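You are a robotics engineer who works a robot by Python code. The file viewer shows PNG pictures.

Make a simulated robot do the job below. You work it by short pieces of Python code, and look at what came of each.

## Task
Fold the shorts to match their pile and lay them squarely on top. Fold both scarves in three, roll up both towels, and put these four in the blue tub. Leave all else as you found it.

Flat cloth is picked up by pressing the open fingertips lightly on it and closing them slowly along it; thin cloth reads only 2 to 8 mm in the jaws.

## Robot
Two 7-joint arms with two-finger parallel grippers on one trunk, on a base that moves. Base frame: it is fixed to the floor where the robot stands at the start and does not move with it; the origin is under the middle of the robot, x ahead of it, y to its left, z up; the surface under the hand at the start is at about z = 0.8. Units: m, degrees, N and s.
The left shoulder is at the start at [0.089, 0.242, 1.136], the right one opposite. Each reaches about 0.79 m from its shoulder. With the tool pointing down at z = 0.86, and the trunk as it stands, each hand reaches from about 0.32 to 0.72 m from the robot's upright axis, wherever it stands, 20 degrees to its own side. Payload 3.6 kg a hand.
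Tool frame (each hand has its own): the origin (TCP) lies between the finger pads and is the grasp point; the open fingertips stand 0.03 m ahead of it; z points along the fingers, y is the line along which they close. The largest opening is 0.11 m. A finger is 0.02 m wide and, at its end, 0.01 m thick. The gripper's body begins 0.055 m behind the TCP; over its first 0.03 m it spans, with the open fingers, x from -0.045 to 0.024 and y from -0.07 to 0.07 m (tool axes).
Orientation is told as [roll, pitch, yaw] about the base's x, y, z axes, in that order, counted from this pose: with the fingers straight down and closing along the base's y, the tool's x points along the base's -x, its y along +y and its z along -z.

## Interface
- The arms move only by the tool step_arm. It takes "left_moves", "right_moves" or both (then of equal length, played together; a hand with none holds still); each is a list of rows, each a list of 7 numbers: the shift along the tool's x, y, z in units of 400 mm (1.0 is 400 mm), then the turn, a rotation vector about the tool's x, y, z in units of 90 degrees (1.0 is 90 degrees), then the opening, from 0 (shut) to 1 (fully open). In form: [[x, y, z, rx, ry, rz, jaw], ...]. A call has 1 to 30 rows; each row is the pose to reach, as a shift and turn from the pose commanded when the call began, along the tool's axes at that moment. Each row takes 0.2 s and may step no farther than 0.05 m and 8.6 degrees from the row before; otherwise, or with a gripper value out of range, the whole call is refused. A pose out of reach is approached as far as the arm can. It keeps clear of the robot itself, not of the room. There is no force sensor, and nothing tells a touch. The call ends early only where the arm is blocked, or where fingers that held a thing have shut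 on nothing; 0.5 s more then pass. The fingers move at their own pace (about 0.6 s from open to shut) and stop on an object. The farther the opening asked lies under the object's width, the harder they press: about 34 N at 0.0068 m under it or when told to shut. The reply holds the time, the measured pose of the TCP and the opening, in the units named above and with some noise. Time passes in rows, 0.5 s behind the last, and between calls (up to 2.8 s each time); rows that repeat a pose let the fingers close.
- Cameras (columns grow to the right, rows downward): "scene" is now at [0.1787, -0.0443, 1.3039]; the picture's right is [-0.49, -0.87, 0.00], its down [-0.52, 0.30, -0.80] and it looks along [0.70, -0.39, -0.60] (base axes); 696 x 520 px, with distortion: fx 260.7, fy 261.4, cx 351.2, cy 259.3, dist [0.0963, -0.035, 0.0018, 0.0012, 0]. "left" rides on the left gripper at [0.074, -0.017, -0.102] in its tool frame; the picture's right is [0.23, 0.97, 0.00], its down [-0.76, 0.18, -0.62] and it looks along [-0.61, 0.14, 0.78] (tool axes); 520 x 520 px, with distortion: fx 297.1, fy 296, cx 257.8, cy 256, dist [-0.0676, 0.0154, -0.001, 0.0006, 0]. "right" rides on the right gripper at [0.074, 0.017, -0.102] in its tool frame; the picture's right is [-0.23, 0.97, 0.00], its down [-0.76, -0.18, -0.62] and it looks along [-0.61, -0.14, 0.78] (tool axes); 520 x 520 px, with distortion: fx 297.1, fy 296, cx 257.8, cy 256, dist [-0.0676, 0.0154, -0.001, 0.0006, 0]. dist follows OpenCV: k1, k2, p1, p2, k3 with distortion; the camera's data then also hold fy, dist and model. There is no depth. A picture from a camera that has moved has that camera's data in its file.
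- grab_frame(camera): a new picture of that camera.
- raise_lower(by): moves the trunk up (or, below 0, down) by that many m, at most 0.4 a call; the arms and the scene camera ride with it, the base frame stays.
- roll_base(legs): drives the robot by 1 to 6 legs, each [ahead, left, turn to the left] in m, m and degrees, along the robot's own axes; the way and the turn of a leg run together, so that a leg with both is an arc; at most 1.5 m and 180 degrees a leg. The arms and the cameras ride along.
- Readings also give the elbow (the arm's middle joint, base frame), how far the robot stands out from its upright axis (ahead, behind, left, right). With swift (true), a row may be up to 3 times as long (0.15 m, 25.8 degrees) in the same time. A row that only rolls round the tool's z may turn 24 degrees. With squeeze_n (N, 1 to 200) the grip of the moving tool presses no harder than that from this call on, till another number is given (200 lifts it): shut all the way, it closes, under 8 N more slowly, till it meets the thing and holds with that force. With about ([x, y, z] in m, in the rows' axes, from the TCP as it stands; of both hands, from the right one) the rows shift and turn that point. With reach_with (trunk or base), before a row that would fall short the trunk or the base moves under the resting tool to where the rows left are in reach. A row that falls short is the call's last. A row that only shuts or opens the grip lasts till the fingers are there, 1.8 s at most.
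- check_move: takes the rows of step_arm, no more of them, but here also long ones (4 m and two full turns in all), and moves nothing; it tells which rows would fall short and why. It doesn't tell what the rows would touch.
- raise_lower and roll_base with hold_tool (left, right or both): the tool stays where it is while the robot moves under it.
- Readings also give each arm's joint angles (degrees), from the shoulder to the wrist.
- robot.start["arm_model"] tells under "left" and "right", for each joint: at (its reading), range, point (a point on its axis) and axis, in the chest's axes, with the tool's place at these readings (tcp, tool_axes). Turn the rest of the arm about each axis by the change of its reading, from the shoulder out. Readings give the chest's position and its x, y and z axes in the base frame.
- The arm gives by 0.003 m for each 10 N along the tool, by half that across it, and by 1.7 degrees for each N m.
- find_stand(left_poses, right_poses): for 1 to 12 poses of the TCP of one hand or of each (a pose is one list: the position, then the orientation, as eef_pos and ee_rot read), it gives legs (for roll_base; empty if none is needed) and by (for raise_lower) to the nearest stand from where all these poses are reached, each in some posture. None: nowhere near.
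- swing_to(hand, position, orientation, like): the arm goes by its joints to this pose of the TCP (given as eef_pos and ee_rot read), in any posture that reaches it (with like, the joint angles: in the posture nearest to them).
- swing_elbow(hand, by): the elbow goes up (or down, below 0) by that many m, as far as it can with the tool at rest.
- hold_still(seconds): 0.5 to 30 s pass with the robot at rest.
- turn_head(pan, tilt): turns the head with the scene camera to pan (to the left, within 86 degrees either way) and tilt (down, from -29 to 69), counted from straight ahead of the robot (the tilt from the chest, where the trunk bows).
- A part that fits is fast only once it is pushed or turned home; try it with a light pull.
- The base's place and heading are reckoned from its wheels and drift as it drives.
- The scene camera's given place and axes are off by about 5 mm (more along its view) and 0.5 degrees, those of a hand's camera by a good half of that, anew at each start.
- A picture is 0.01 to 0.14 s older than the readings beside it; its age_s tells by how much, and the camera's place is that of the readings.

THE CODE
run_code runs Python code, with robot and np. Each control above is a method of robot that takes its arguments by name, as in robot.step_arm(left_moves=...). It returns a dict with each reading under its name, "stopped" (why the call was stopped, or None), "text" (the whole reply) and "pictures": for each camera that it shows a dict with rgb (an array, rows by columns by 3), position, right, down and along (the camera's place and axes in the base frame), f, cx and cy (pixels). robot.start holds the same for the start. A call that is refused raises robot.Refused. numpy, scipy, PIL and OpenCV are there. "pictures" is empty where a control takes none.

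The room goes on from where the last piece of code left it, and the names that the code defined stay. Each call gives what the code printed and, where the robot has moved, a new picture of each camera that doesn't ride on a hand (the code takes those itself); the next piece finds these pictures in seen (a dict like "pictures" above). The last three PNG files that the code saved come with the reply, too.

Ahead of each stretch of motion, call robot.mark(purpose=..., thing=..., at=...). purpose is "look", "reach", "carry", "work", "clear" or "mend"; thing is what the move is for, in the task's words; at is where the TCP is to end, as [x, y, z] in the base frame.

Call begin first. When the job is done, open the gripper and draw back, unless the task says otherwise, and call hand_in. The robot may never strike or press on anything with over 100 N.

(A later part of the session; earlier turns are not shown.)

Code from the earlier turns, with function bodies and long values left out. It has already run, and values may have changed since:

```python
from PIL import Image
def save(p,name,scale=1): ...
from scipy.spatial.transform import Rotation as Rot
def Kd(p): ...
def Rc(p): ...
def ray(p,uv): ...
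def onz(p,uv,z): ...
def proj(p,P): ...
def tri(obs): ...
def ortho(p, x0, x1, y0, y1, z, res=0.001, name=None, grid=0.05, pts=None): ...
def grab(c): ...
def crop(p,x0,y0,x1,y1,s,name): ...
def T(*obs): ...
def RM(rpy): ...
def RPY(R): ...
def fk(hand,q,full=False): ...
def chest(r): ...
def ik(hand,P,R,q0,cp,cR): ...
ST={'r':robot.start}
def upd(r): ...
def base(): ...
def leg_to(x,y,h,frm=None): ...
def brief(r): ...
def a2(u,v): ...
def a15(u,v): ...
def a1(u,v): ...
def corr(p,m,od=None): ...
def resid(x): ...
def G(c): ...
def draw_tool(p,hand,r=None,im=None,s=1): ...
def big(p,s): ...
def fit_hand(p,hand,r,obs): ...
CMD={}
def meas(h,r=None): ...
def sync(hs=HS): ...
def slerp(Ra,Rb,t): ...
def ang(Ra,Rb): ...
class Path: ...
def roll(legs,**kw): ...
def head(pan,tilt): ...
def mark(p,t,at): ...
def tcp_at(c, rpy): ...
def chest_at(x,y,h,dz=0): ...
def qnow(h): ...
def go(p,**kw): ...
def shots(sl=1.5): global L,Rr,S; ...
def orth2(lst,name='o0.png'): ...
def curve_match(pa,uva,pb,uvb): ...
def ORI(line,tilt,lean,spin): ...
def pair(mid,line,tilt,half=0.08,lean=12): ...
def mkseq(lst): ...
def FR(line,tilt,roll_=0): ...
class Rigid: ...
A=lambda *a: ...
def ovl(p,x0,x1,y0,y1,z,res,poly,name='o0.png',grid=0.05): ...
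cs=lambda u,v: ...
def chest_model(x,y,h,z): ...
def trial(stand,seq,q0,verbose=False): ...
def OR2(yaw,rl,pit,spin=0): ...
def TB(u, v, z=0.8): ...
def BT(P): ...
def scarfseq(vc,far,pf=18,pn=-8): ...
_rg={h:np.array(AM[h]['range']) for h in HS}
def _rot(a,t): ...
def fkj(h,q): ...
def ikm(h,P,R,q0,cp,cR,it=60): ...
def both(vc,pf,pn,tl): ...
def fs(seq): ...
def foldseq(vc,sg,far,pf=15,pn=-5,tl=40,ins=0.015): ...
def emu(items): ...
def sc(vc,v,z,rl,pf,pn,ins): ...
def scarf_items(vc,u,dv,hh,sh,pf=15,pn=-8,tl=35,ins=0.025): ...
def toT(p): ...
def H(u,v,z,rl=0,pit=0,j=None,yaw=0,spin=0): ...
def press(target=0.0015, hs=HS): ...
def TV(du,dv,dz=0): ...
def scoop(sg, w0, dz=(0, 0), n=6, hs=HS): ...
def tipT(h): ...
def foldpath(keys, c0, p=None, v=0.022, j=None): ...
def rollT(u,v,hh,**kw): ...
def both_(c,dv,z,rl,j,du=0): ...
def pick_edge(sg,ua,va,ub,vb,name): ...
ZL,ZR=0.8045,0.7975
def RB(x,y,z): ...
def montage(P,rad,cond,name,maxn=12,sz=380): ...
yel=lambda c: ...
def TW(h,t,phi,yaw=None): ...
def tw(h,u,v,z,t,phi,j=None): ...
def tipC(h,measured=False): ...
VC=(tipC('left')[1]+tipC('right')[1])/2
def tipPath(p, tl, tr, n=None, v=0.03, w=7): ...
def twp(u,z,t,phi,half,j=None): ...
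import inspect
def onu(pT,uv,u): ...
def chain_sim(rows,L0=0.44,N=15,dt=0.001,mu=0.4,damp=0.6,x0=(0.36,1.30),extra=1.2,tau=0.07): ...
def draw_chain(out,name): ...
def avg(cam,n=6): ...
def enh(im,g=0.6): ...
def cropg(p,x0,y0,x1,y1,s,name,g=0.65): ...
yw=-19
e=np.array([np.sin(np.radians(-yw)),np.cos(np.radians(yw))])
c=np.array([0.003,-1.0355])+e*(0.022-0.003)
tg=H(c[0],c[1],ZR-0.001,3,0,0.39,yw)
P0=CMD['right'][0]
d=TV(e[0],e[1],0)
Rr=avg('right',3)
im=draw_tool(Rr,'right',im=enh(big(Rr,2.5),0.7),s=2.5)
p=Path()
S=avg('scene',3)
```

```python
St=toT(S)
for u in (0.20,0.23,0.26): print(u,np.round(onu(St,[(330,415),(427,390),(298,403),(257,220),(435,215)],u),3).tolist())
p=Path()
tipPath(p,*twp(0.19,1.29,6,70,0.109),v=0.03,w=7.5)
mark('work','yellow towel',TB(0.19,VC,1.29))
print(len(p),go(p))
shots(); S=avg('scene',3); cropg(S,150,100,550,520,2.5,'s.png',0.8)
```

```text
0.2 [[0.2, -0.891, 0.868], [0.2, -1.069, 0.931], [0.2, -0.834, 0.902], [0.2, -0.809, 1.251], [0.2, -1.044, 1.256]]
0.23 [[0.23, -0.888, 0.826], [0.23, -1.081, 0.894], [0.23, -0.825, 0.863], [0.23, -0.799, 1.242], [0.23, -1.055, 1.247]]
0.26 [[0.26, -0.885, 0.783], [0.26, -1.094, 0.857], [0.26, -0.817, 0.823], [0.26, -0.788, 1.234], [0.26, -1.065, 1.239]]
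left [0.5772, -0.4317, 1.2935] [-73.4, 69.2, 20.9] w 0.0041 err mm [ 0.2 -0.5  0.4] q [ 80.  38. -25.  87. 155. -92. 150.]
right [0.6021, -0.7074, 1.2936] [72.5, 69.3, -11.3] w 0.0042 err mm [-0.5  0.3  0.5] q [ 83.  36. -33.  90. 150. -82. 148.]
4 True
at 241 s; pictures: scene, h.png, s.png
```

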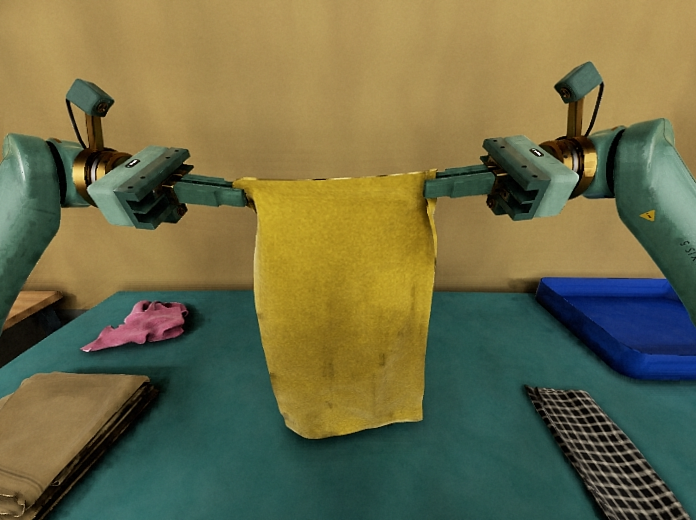

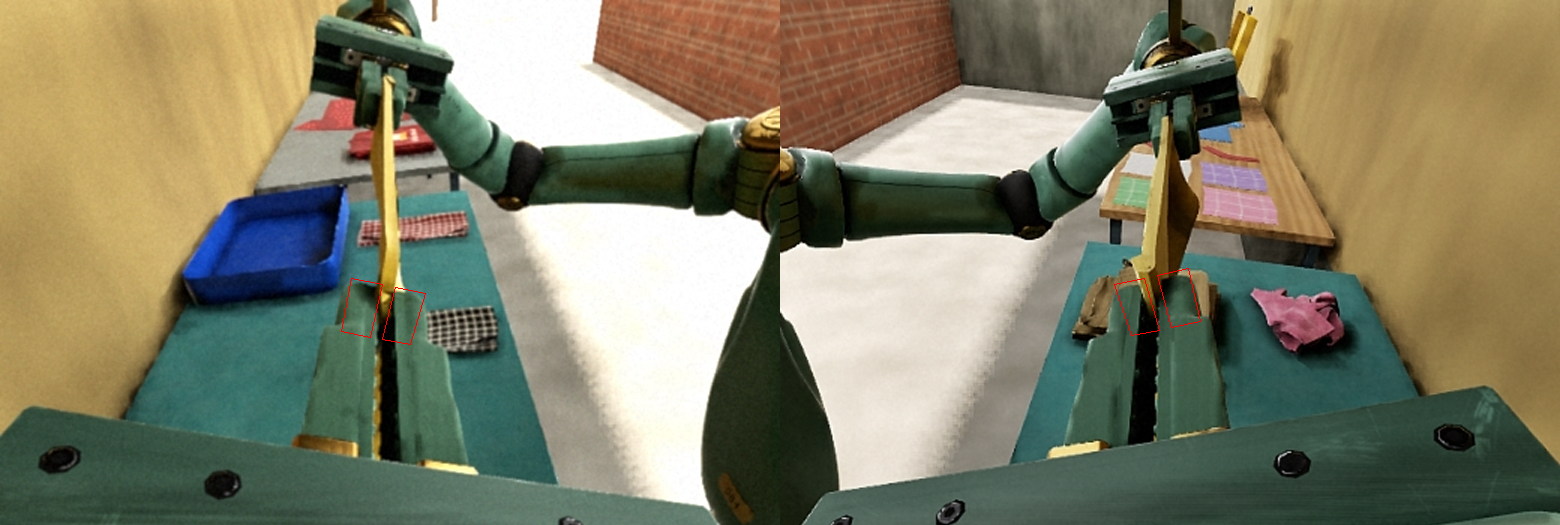

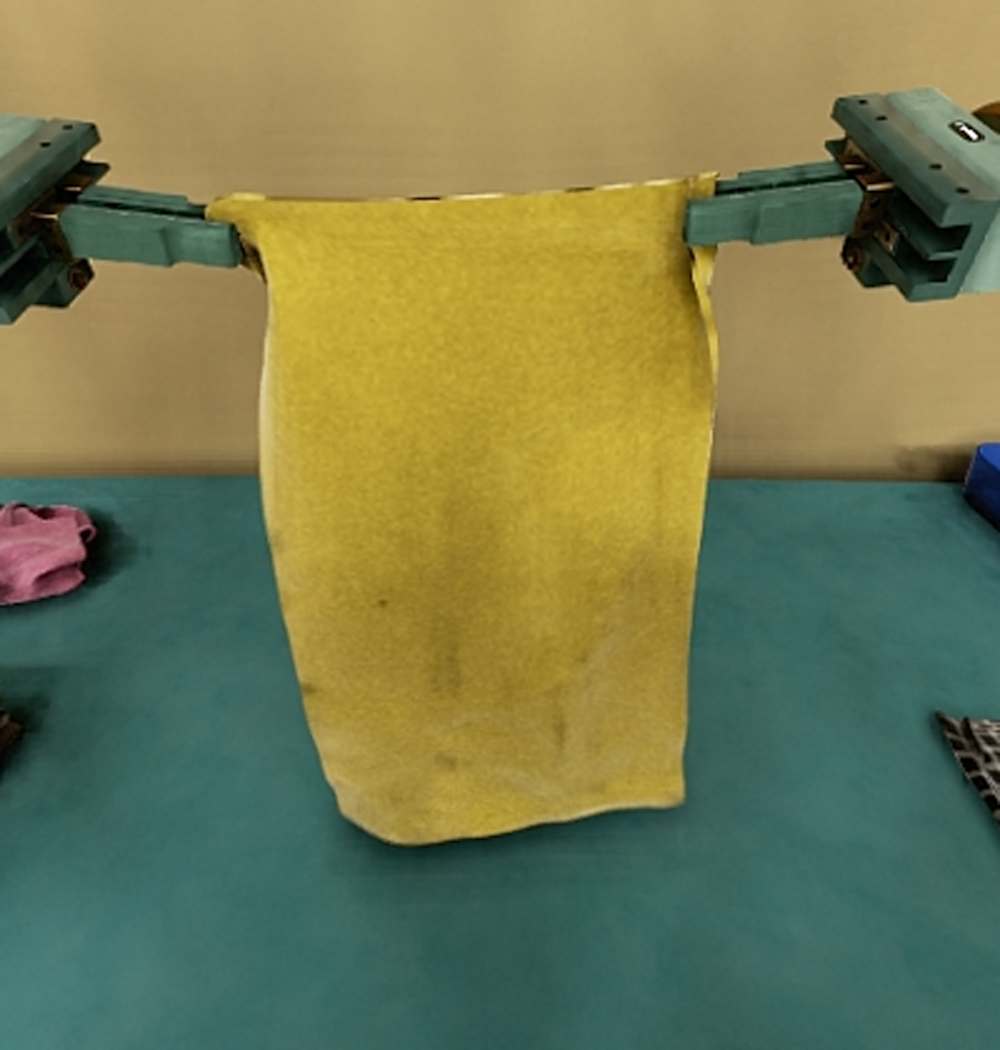

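```python
def spin(p,u,z,t,ph0,ph1,half,step=22,j=None):
    n=int(np.ceil(abs(ph1-ph0)/step))
    for i in range(1,n+1):
        a,b=twp(u,z,t,ph0+(ph1-ph0)*i/n,half,j); p.to(l=a,r=b,n=1)
    return p
p=Path(); a,b=twp(0.19,1.29,6,62,0.111); p.to(l=a,r=b,n=1)
spin(p,0.19,1.29,6,62,-100,0.111)
mark('work','yellow towel',TB(0.19,VC,1.29))
print(len(p),go(p))
shots(); S=avg('scene',3); cropg(S,200,120,500,480,3,'s.png',0.8)
```

```text
left [0.5768, -0.4298, 1.293] [59.7, -78.6, -144.8] w 0.0039 err mm [ 0.  -0.6 -0.1] q [  76.    8.   11.   87.  146. -135.   15.]
right [0.6028, -0.7082, 1.2924] [-58.6, -78.8, 154.5] w 0.0041 err mm [-0.   1.5 -0.7] q [  74.    7.    4.   90.  137. -124.    8.]
9 True
at 244 s; pictures: scene, h.png, s.png
```

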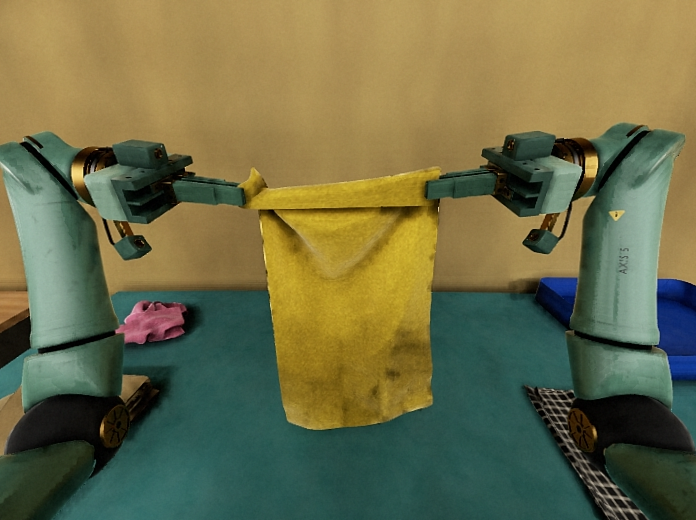

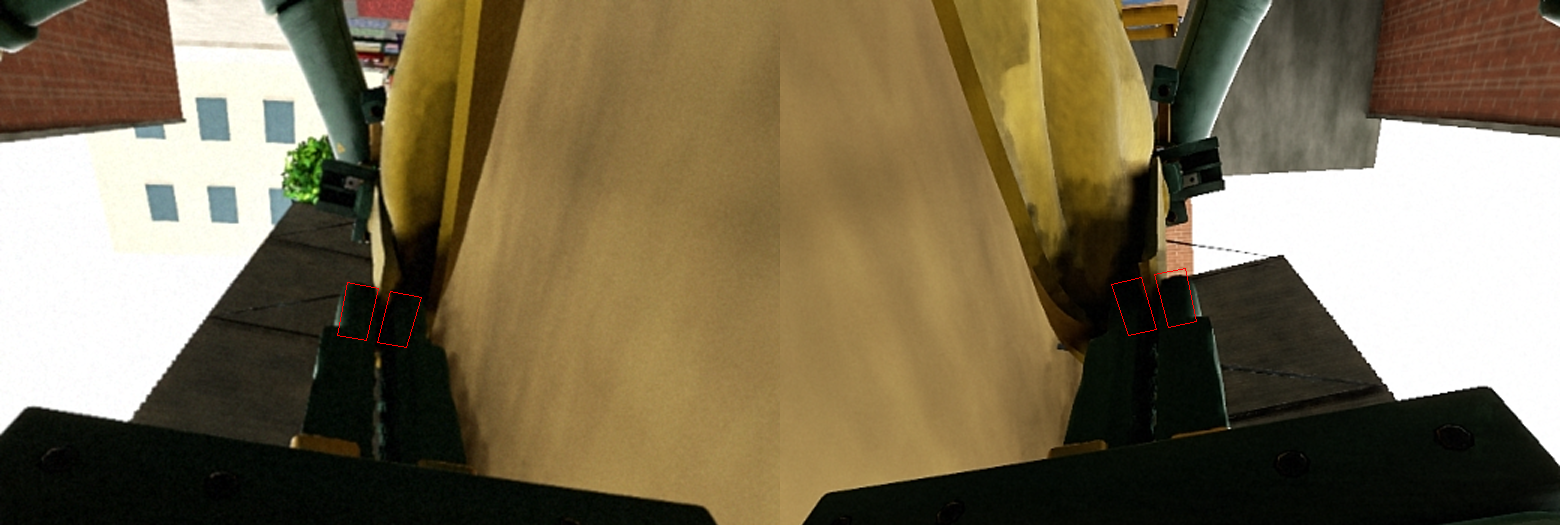

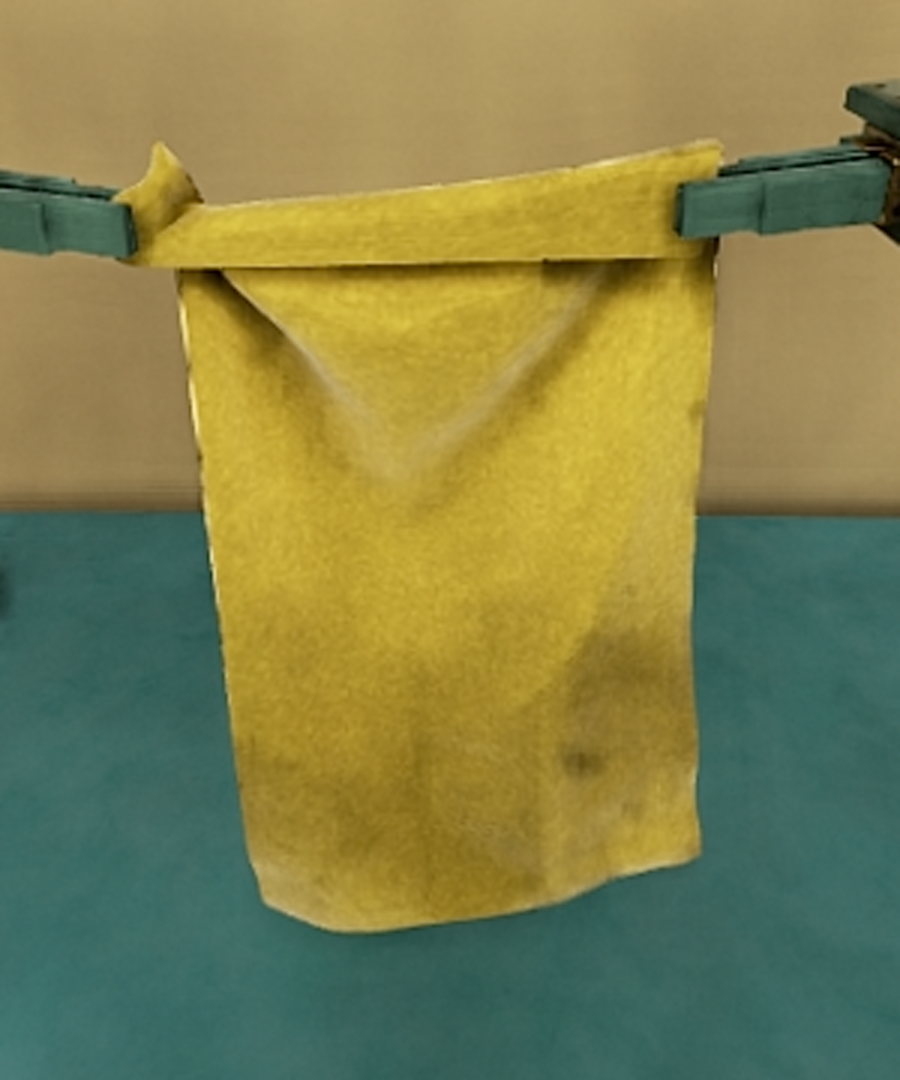

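```python
p=Path(); spin(p,0.19,1.29,6,-100,-270,0.111)
print(len(p),go(p))
shots(); S=avg('scene',3); cropg(S,200,120,500,480,3,'s.png',0.8)
```

```text
left [0.5771, -0.429, 1.2932] [2.2, 84.1, 97.6] w 0.0039 err mm [0.3 0.2 0.1] q [  77.    5.   15.   87.  148. -144. -148.]
right [0.6026, -0.7088, 1.293] [-2.3, 83.8, -86.9] w 0.004 err mm [-0.2  0.9 -0.1] q [  76.   -3.   15.   90.  141. -144. -148.]
8 True
at 249 s; pictures: scene, h.png, s.png
```

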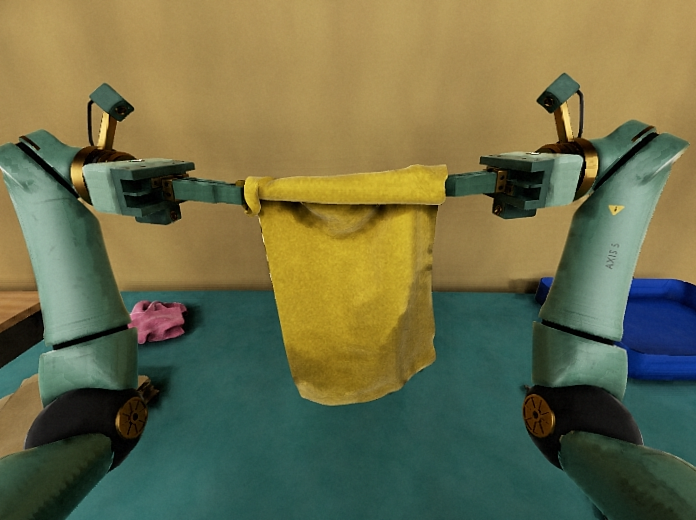

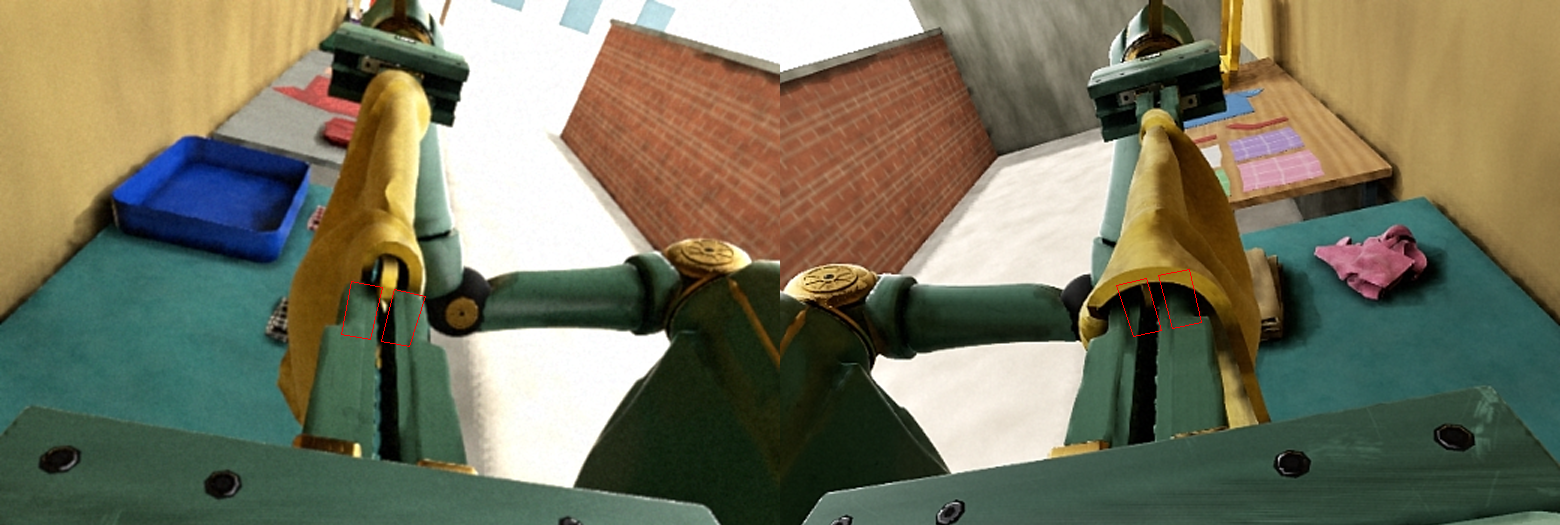

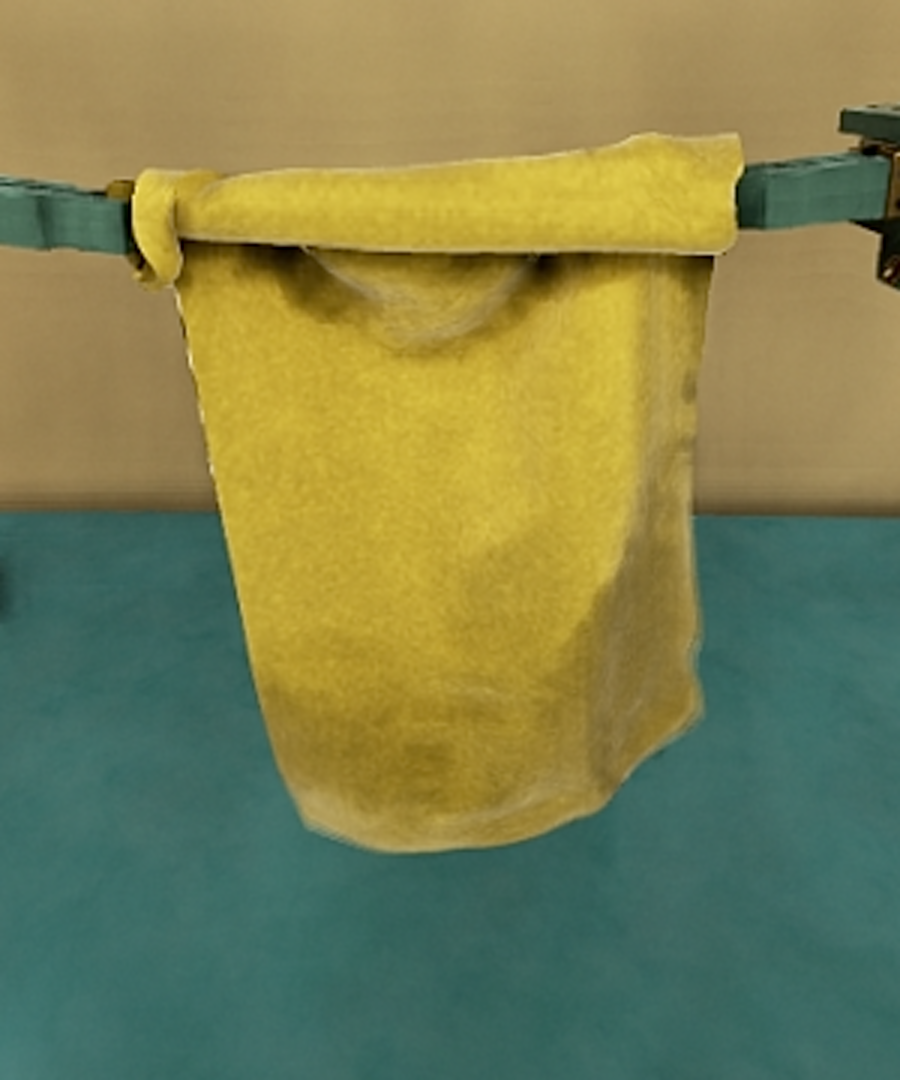

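```python
p=Path()
seq=[(0.08,1.22,10,-270),(0.035,1.15,14,-268),(0.07,1.06,18,-264),(0.15,0.97,22,-258),(0.245,0.895,25,-250)]
for u,z,t,ph in seq: tipPath(p,*twp(u,z,t,ph,0.1105),v=0.035)
print(len(p)); p.check()
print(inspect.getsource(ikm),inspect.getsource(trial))
r=robot.grab_frame(camera='scene'); print([k for k in r.keys()])
```

```text
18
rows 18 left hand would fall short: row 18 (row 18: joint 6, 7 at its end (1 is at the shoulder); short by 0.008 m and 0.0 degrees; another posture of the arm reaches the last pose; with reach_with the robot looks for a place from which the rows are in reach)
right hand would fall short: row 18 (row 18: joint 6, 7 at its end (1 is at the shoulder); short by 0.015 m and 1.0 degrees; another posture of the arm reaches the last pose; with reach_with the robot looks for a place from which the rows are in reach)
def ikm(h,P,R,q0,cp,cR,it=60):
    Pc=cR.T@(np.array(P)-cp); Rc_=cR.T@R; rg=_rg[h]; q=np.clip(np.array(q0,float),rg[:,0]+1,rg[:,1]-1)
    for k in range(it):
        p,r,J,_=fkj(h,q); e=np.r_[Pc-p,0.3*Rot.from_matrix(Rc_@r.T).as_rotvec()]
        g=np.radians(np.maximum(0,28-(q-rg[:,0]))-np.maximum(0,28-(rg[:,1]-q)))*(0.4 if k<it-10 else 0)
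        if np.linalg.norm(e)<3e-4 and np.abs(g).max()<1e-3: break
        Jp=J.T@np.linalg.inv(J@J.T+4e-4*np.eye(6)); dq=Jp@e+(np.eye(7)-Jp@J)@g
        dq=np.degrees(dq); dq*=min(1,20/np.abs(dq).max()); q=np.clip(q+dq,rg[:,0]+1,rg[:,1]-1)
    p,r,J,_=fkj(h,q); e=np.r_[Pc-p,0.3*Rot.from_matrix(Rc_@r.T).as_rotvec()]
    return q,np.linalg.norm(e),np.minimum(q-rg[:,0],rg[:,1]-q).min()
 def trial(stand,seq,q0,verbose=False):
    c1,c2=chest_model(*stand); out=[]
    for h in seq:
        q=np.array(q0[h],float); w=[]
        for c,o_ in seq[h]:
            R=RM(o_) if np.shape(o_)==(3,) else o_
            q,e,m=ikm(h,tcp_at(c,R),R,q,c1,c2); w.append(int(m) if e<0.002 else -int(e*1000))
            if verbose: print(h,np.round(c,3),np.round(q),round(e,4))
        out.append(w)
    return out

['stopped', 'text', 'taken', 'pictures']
at 252 s; pictures: scene
```

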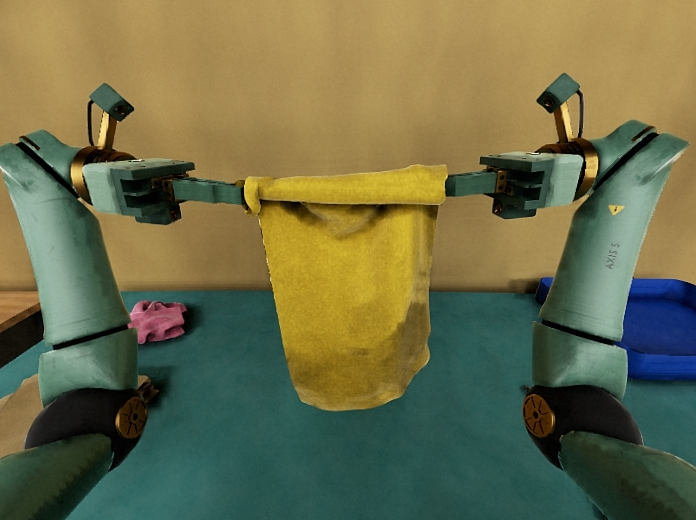

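```python
print(_rg['left'].tolist()); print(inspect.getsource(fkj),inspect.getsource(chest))
r=robot.check_move(left_moves=[[0,0,0,0,0,0,0]]); print(r.keys())
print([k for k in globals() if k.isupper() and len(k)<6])
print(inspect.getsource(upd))
for u in (0.20,0.245):
  for z,t in ((0.895,25),(0.825,30),(0.90,12)):
    for ph in (-250,-235,-220):
        p=Path()
        for s_ in seq[:3]: a,b=twp(s_[0],s_[1],s_[2],max(s_[3],ph-15),0.1105); p.to(l=a,r=b,n=2)
        a,b=twp(u,z,t,ph,0.1105); p.to(l=a,r=b,n=6)
        tx=robot.check_move(left_moves=p.rows('left'),right_moves=p.rows('right'))['text']
        print(u,z,t,ph,'OK' if 'every row' in tx else tx[:110].replace('\n',' '))
```

```text
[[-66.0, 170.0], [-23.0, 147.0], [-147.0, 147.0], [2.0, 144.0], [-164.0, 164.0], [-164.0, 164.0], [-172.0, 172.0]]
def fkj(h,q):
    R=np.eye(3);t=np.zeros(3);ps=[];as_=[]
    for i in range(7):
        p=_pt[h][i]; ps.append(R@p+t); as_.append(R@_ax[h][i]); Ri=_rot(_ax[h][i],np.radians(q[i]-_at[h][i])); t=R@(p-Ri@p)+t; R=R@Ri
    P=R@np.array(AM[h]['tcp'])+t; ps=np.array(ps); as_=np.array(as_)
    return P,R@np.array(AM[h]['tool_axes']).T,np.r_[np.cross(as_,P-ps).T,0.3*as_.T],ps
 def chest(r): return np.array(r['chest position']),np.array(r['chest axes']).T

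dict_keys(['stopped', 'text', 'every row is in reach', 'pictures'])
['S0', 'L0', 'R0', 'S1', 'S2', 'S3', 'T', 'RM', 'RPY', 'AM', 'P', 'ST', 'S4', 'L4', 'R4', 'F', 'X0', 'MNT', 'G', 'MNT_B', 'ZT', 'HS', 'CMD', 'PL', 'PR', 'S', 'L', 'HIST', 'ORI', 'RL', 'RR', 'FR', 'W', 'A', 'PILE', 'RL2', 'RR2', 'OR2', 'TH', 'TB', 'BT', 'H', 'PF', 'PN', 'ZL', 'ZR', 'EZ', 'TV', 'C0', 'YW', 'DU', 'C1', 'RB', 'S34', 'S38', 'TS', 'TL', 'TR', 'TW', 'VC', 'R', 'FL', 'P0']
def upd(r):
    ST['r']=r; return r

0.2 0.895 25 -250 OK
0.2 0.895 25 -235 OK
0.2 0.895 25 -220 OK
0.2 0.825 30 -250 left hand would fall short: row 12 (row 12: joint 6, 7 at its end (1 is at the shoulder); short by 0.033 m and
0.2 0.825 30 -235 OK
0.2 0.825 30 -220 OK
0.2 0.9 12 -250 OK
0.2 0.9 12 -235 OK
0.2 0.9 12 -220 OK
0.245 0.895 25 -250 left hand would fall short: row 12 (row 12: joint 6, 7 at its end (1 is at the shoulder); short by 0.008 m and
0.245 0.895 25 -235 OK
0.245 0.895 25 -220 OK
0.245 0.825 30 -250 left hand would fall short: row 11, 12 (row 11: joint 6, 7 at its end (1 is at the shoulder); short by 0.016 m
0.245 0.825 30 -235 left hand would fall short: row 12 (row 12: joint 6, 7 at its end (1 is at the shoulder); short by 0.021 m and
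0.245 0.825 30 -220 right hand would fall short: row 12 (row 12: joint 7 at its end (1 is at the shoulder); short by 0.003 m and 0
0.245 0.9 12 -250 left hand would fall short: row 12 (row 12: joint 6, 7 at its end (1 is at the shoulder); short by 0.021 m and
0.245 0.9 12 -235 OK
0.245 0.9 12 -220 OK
at 252 s; pictures: scene
```

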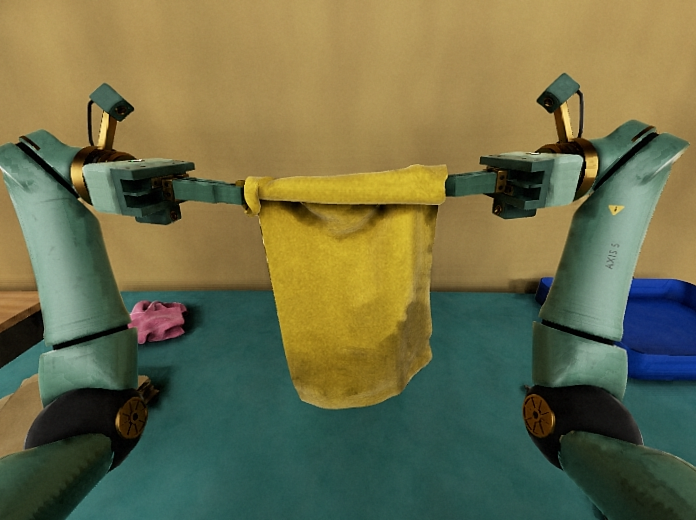

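```python
cp,cR=chest(ST['r']); print(cp)
def family(h,P,R,q0,cp,cR,N=14,st=8):
    Pc=cR.T@(np.array(P)-cp); Rc_=cR.T@R; out=[]
    def solve(q):
        for k in range(80):
            p,r,J,ps=fkj(h,q); e=np.r_[Pc-p,0.3*Rot.from_matrix(Rc_@r.T).as_rotvec()]
            if np.linalg.norm(e)<1e-4: break
            dq=np.degrees(J.T@np.linalg.solve(J@J.T+1e-4*np.eye(6),e)); q=q+dq*min(1,10/np.abs(dq).max())
        return q,J,ps,np.linalg.norm(e)
    q,J,ps,e=solve(np.array(q0,float)); n0=np.linalg.svd(J)[2][-1]
    for sg in (-1,1):
        qq=q.copy(); nn=n0*sg; l=[]
        for i in range(N):
            qq,J,ps,e=solve(qq+nn*st); n=np.linalg.svd(J)[2][-1]; nn=n*np.sign(n@nn); l.append((qq.copy(),ps@cR.T+cp,e))
        out=l[::-1] if sg<0 else out+l
    return out
def showfam(h,pose,q0,**k):
    for q,ps,e in family(h,pose[0],pose[1],q0,cp,cR,**k):
        m=np.minimum(q-_rg[h][:,0],_rg[h][:,1]-q).min()
        print(np.round(q),'m',round(m),'elb',np.round(np.r_[BT(ps[3]),ps[3][2]],2),'wr',np.round(np.r_[BT(ps[5]),ps[5][2]],2),round(e,4))
showfam('left',twp(0.20,0.825,30,-232,0.11)[0],[10,20,0,90,110,-120,-170],N=7,st=14)
```

```text
[ 0.1361 -0.6357  1.1697]
[  44.  -13.   36.   75.  126. -185. -146.] m -21 elb [-0.05 -0.74  0.92] wr [ 0.21 -0.61  0.93] 0.0
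[  44.  -13.   37.   75.  118. -178. -154.] m -14 elb [-0.05 -0.74  0.93] wr [ 0.21 -0.61  0.93] 0.0
[  43.  -12.   34.   75.  112. -169. -161.] m -5 elb [-0.06 -0.74  0.92] wr [ 0.21 -0.61  0.93] 0.0
[  41.   -8.   29.   75.  109. -159. -167.] m 5 elb [-0.06 -0.72  0.92] wr [ 0.21 -0.61  0.93] 0.0
[  39.   -4.   22.   75.  109. -149. -171.] m 1 elb [-0.07 -0.7   0.91] wr [ 0.21 -0.61  0.93] 0.0
[  37.    1.   15.   75.  110. -139. -175.] m -3 elb [-0.08 -0.68  0.9 ] wr [ 0.21 -0.61  0.93] 0.0
[  36.    7.    7.   75.  111. -130. -179.] m -7 elb [-0.08 -0.65  0.9 ] wr [ 0.21 -0.61  0.93] 0.0
[  36.   18.   -9.   75.  117. -112. -185.] m -13 elb [-0.08 -0.6   0.91] wr [ 0.21 -0.61  0.93] 0.0
[  38.   23.  -17.   75.  120. -103. -189.] m -17 elb [-0.08 -0.57  0.92] wr [ 0.21 -0.61  0.93] 0.0
[  40.   28.  -26.   75.  124.  -95. -192.] m -20 elb [-0.08 -0.55  0.94] wr [ 0.21 -0.61  0.93] 0.0
[  43.   33.  -35.   75.  128.  -88. -196.] m -24 elb [-0.07 -0.53  0.95] wr [ 0.21 -0.61  0.93] 0.0
[  47.   37.  -44.   75.  133.  -82. -200.] m -28 elb [-0.07 -0.52  0.97] wr [ 0.21 -0.61  0.93] 0.0
[  51.   40.  -53.   75.  138.  -76. -205.] m -33 elb [-0.06 -0.51  0.99] wr [ 0.21 -0.61  0.93] 0.0
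[  56.   42.  -63.   75.  143.  -71. -209.] m -37 elb [-0.05 -0.5   1.01] wr [ 0.21 -0.61  0.93] 0.0
at 252 s; pictures: none, as the robot has not moved
```

```python
p=Path()
seq=[(0.08,1.23,10,-270),(0.025,1.16,14,-268),(0.055,1.07,18,-262),(0.13,0.98,22,-252),(0.205,0.905,25,-242)]
for u,z,t,ph in seq: tipPath(p,*twp(u,z,t,ph,0.1095),v=0.035)
mark('work','yellow towel',TB(0.345,VC,0.83))
ok=go(p); print(ok)
if ok:
    head(0,48)
    shots(); S=avg('scene',3); cropg(S,230,230,470,460,4,'s.png',0.7)
```

```text
left [0.5919, -0.432, 0.918] [45.1, 53.4, 146.6] w 0.0039 err mm [-0.2 -0.3  0.3] q [  41.    1.   16.   82.  127. -152. -165.]
right [0.617, -0.7048, 0.9177] [-44.9, 53.2, -135.9] w 0.0041 err mm [-0.3 -0.9  0. ] q [  40.   -6.   15.   84.  118. -149. -166.]
True
at 259 s; pictures: scene, h.png, s.png
```

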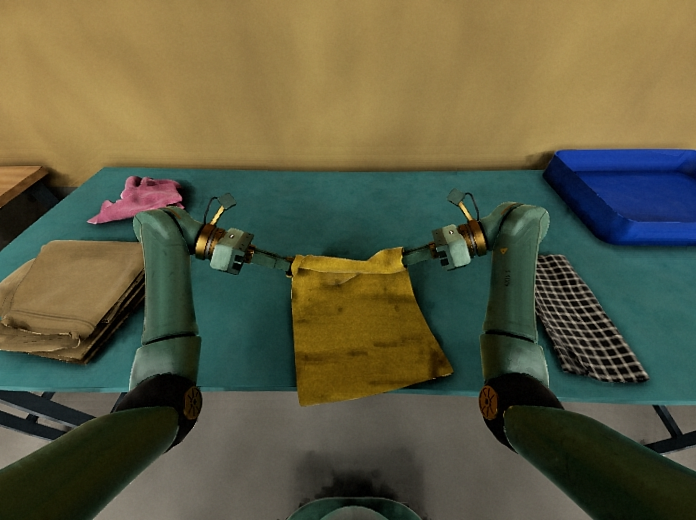

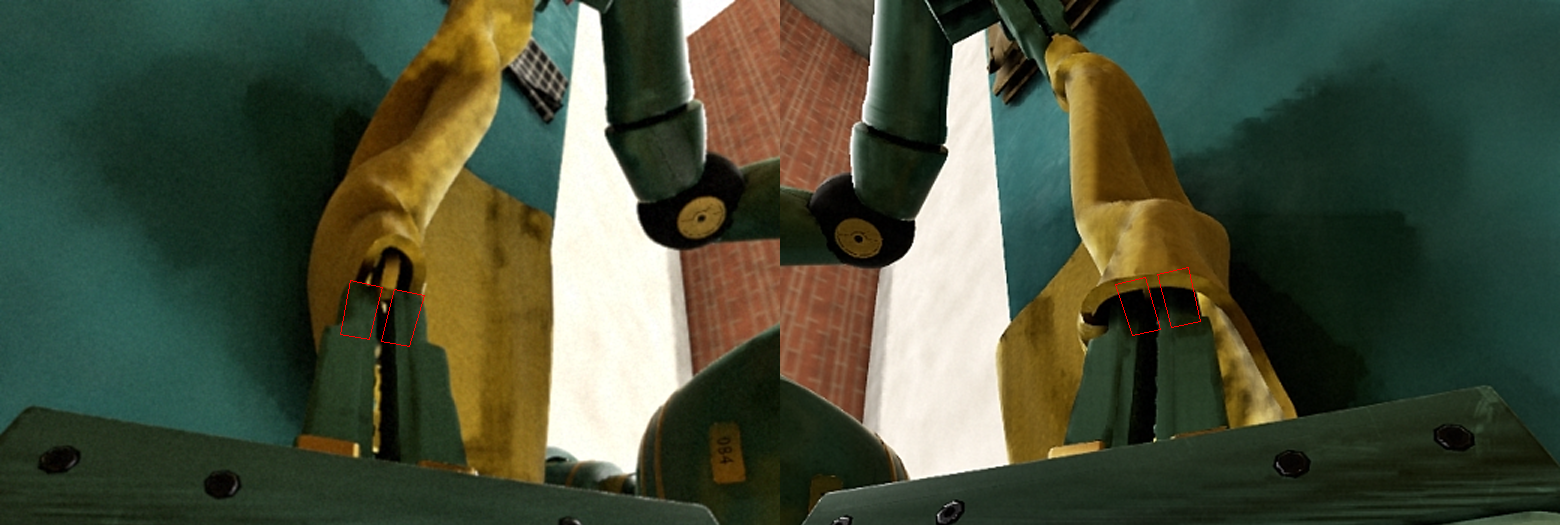

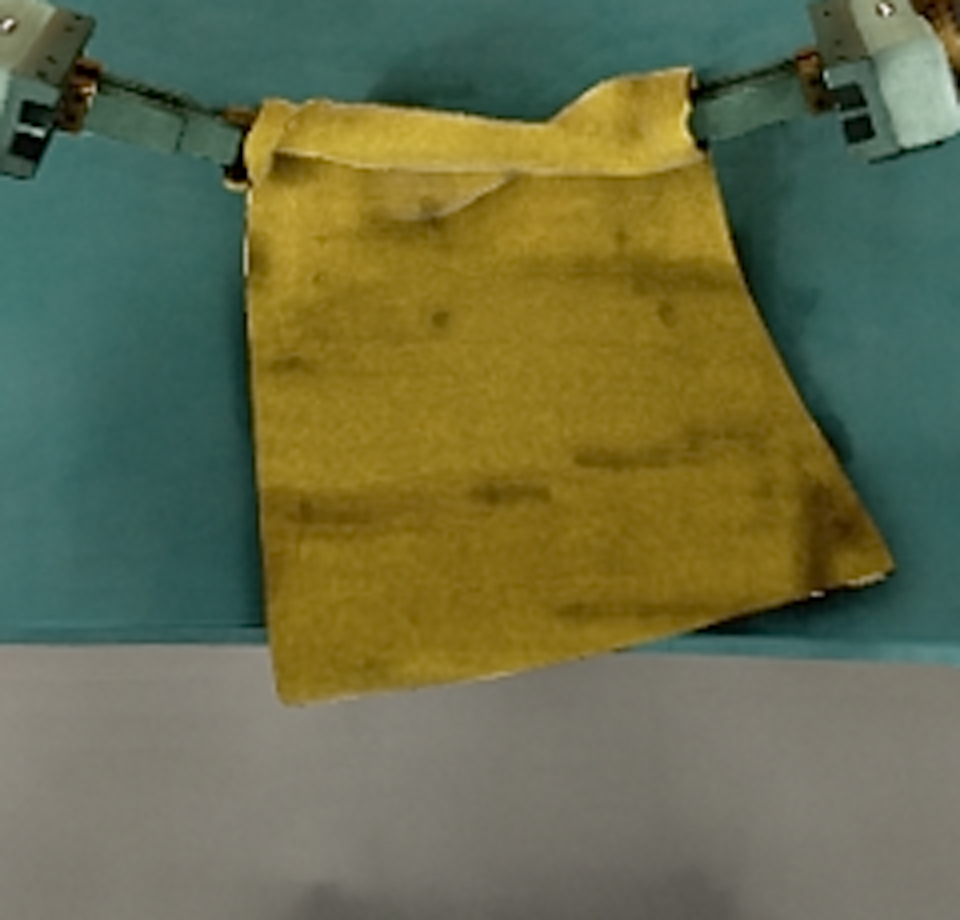

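```python
p=Path(); tipPath(p,*twp(0.21,0.84,33,-230,0.108),v=0.025)
ok=go(p)
if ok:
    roll([[0.12,0,0]])
    print(tipC('left'),tipC('right'))
    shots(); S=avg('scene',3); cropg(S,230,230,470,460,4,'s.png',0.7)
    im=ortho(toT(S),-0.05,0.42,-1.2,-0.7,0.803,0.0005); Image.fromarray(enh(im,0.7)).save('o.png')
```

```text
left [0.5962, -0.4361, 0.8569] [44.9, 39.9, 152.4] w 0.0039 err mm [-1.2 -1.5  0.6] q [  40.   -4.   20.   76.  109. -150. -165.]
right [0.6207, -0.7005, 0.8565] [-44.7, 39.9, -141.5] w 0.0041 err mm [-1.3 -0.6  0.2] q [  39.   -7.   15.   78.  100. -141. -169.]
base [0.1976, -0.6312, 5.1] None
[ 0.3322 -0.8066  0.8407] [ 0.3279 -1.0224  0.8401]
at 262 s; pictures: scene, h.png, s.png, o.png
```

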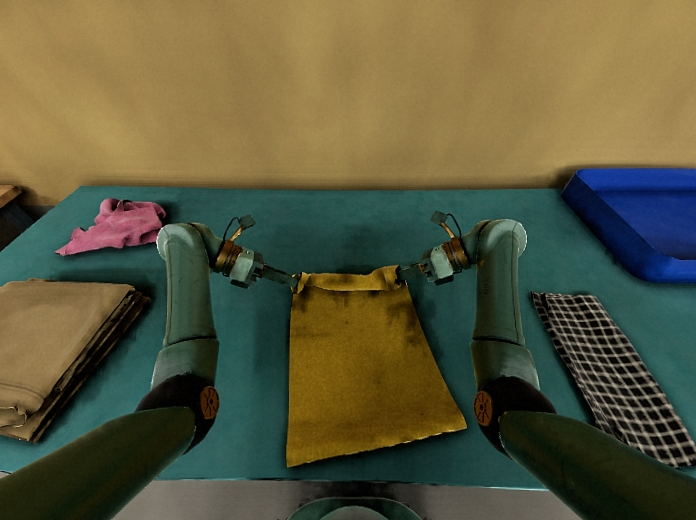

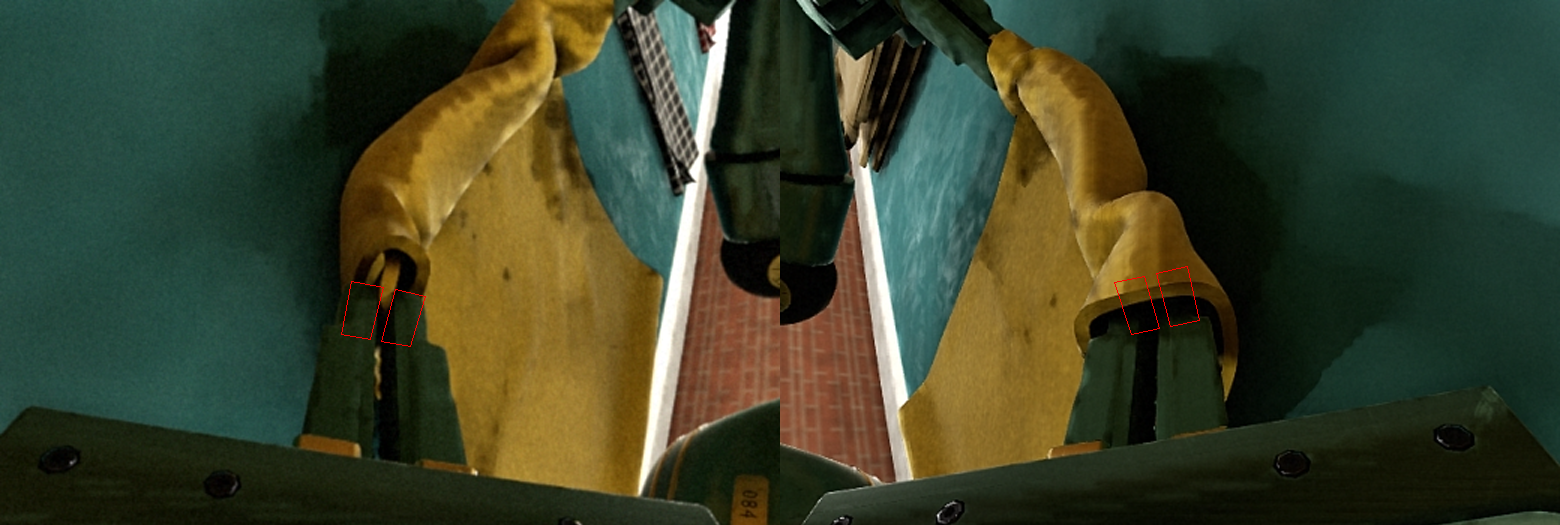

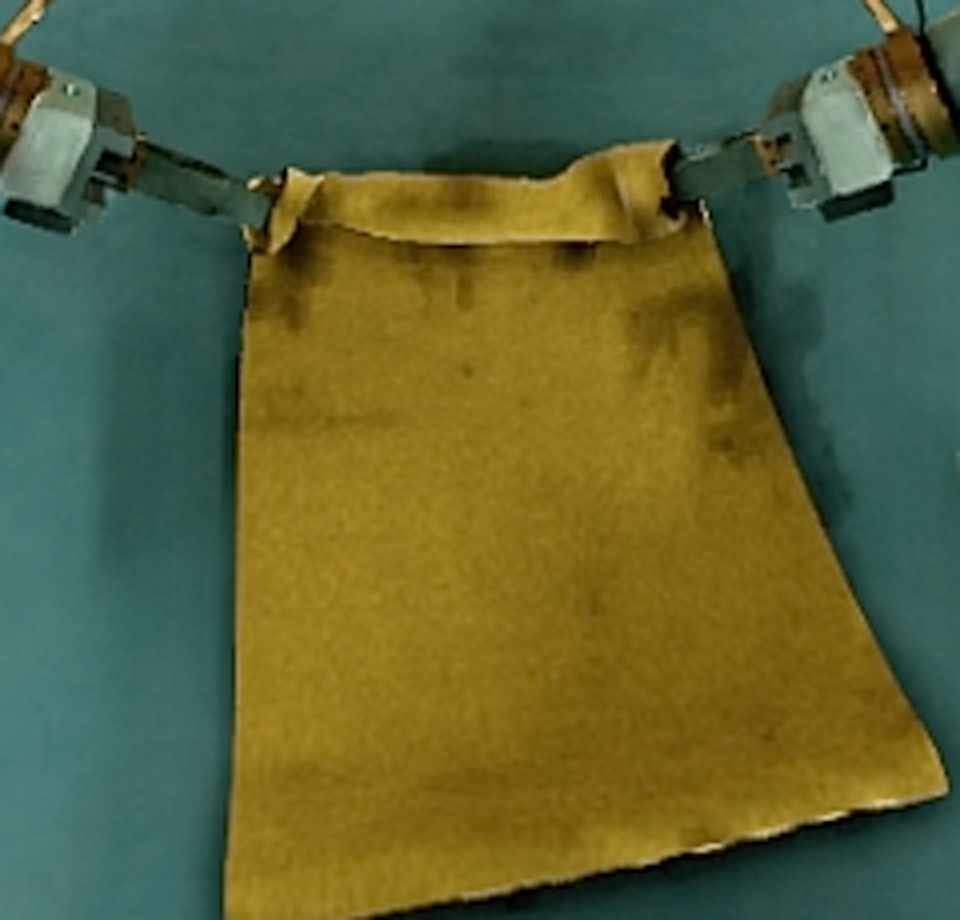

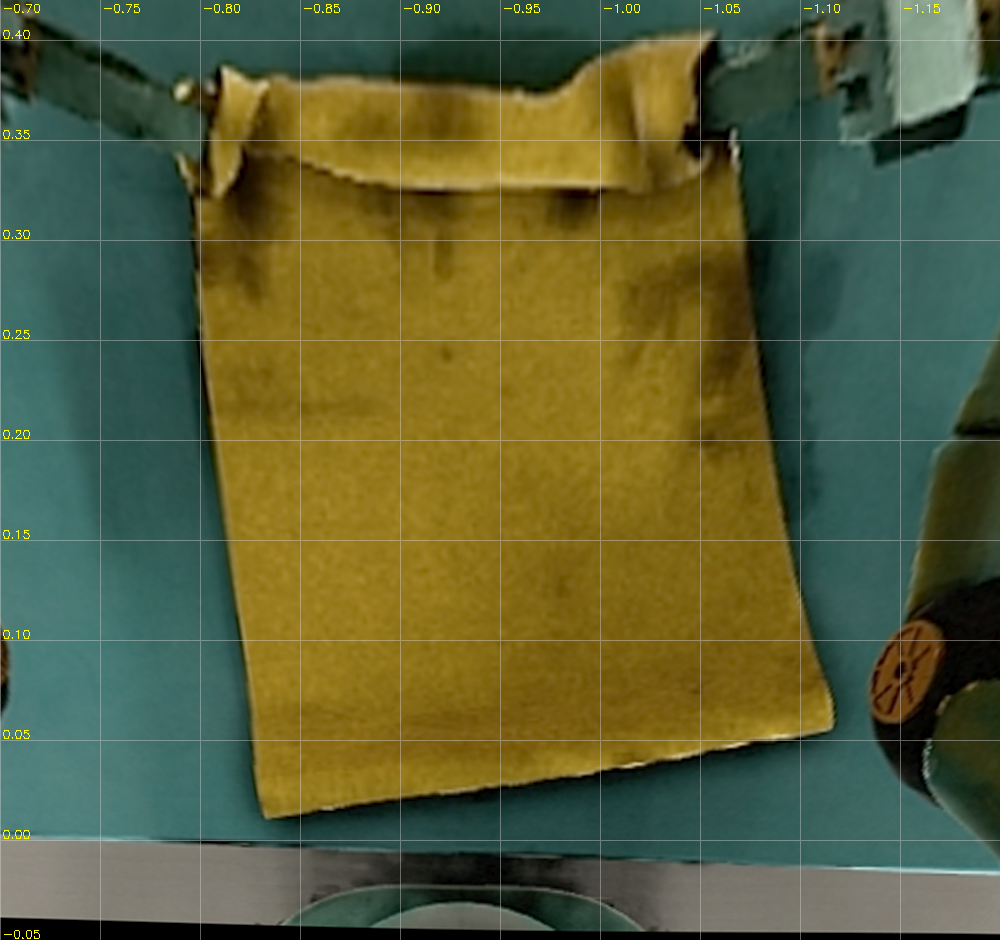

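```python
VC=-0.9145
def spin1(p,h,u,v,z,t,ph0,ph1,j0=None,j1=None,step=23):
    n=int(np.ceil(abs(ph1-ph0)/step))
    for i in range(1,n+1):
        j=None if j1 is None else j0+(j1-j0)*i/n
        p.to(**{h[0]:tw(h,u,v,z,t,ph0+(ph1-ph0)*i/n,j)},n=1)
    return p
mark('reach','yellow towel',TB(0.33,-0.83,0.82))
p=Path()
a,b=twp(0.33,0.833,35,-228,0.106); tipPath(p,a,b,n=1)
p.to(l=(a[0],a[1],0.16),n=2)
p.to(l=tw('left',0.332,VC+0.106+0.04,0.858,35,-228,0.2),n=2)
spin1(p,'left',0.332,VC+0.146,0.858,35,-228,90,0.2,0.65)
print(len(p),go(p))
shots(); S=avg('scene',3); cropg(S,260,240,440,330,7,'s.png',0.7)
```

```text
NOT RUN 19 left hand would fall short: row 13, 14, 15, 16, 17, 18, 19 (row 13: joint 6, 7 at its end (1 is at the shoulder); short by 0.001 m and 156.0 degrees; another posture of the arm reaches the last pose; with reach_with the robot looks for a place from which the rows are in reach)
19 False
at 262 s; pictures: scene, h.png, s.png
```

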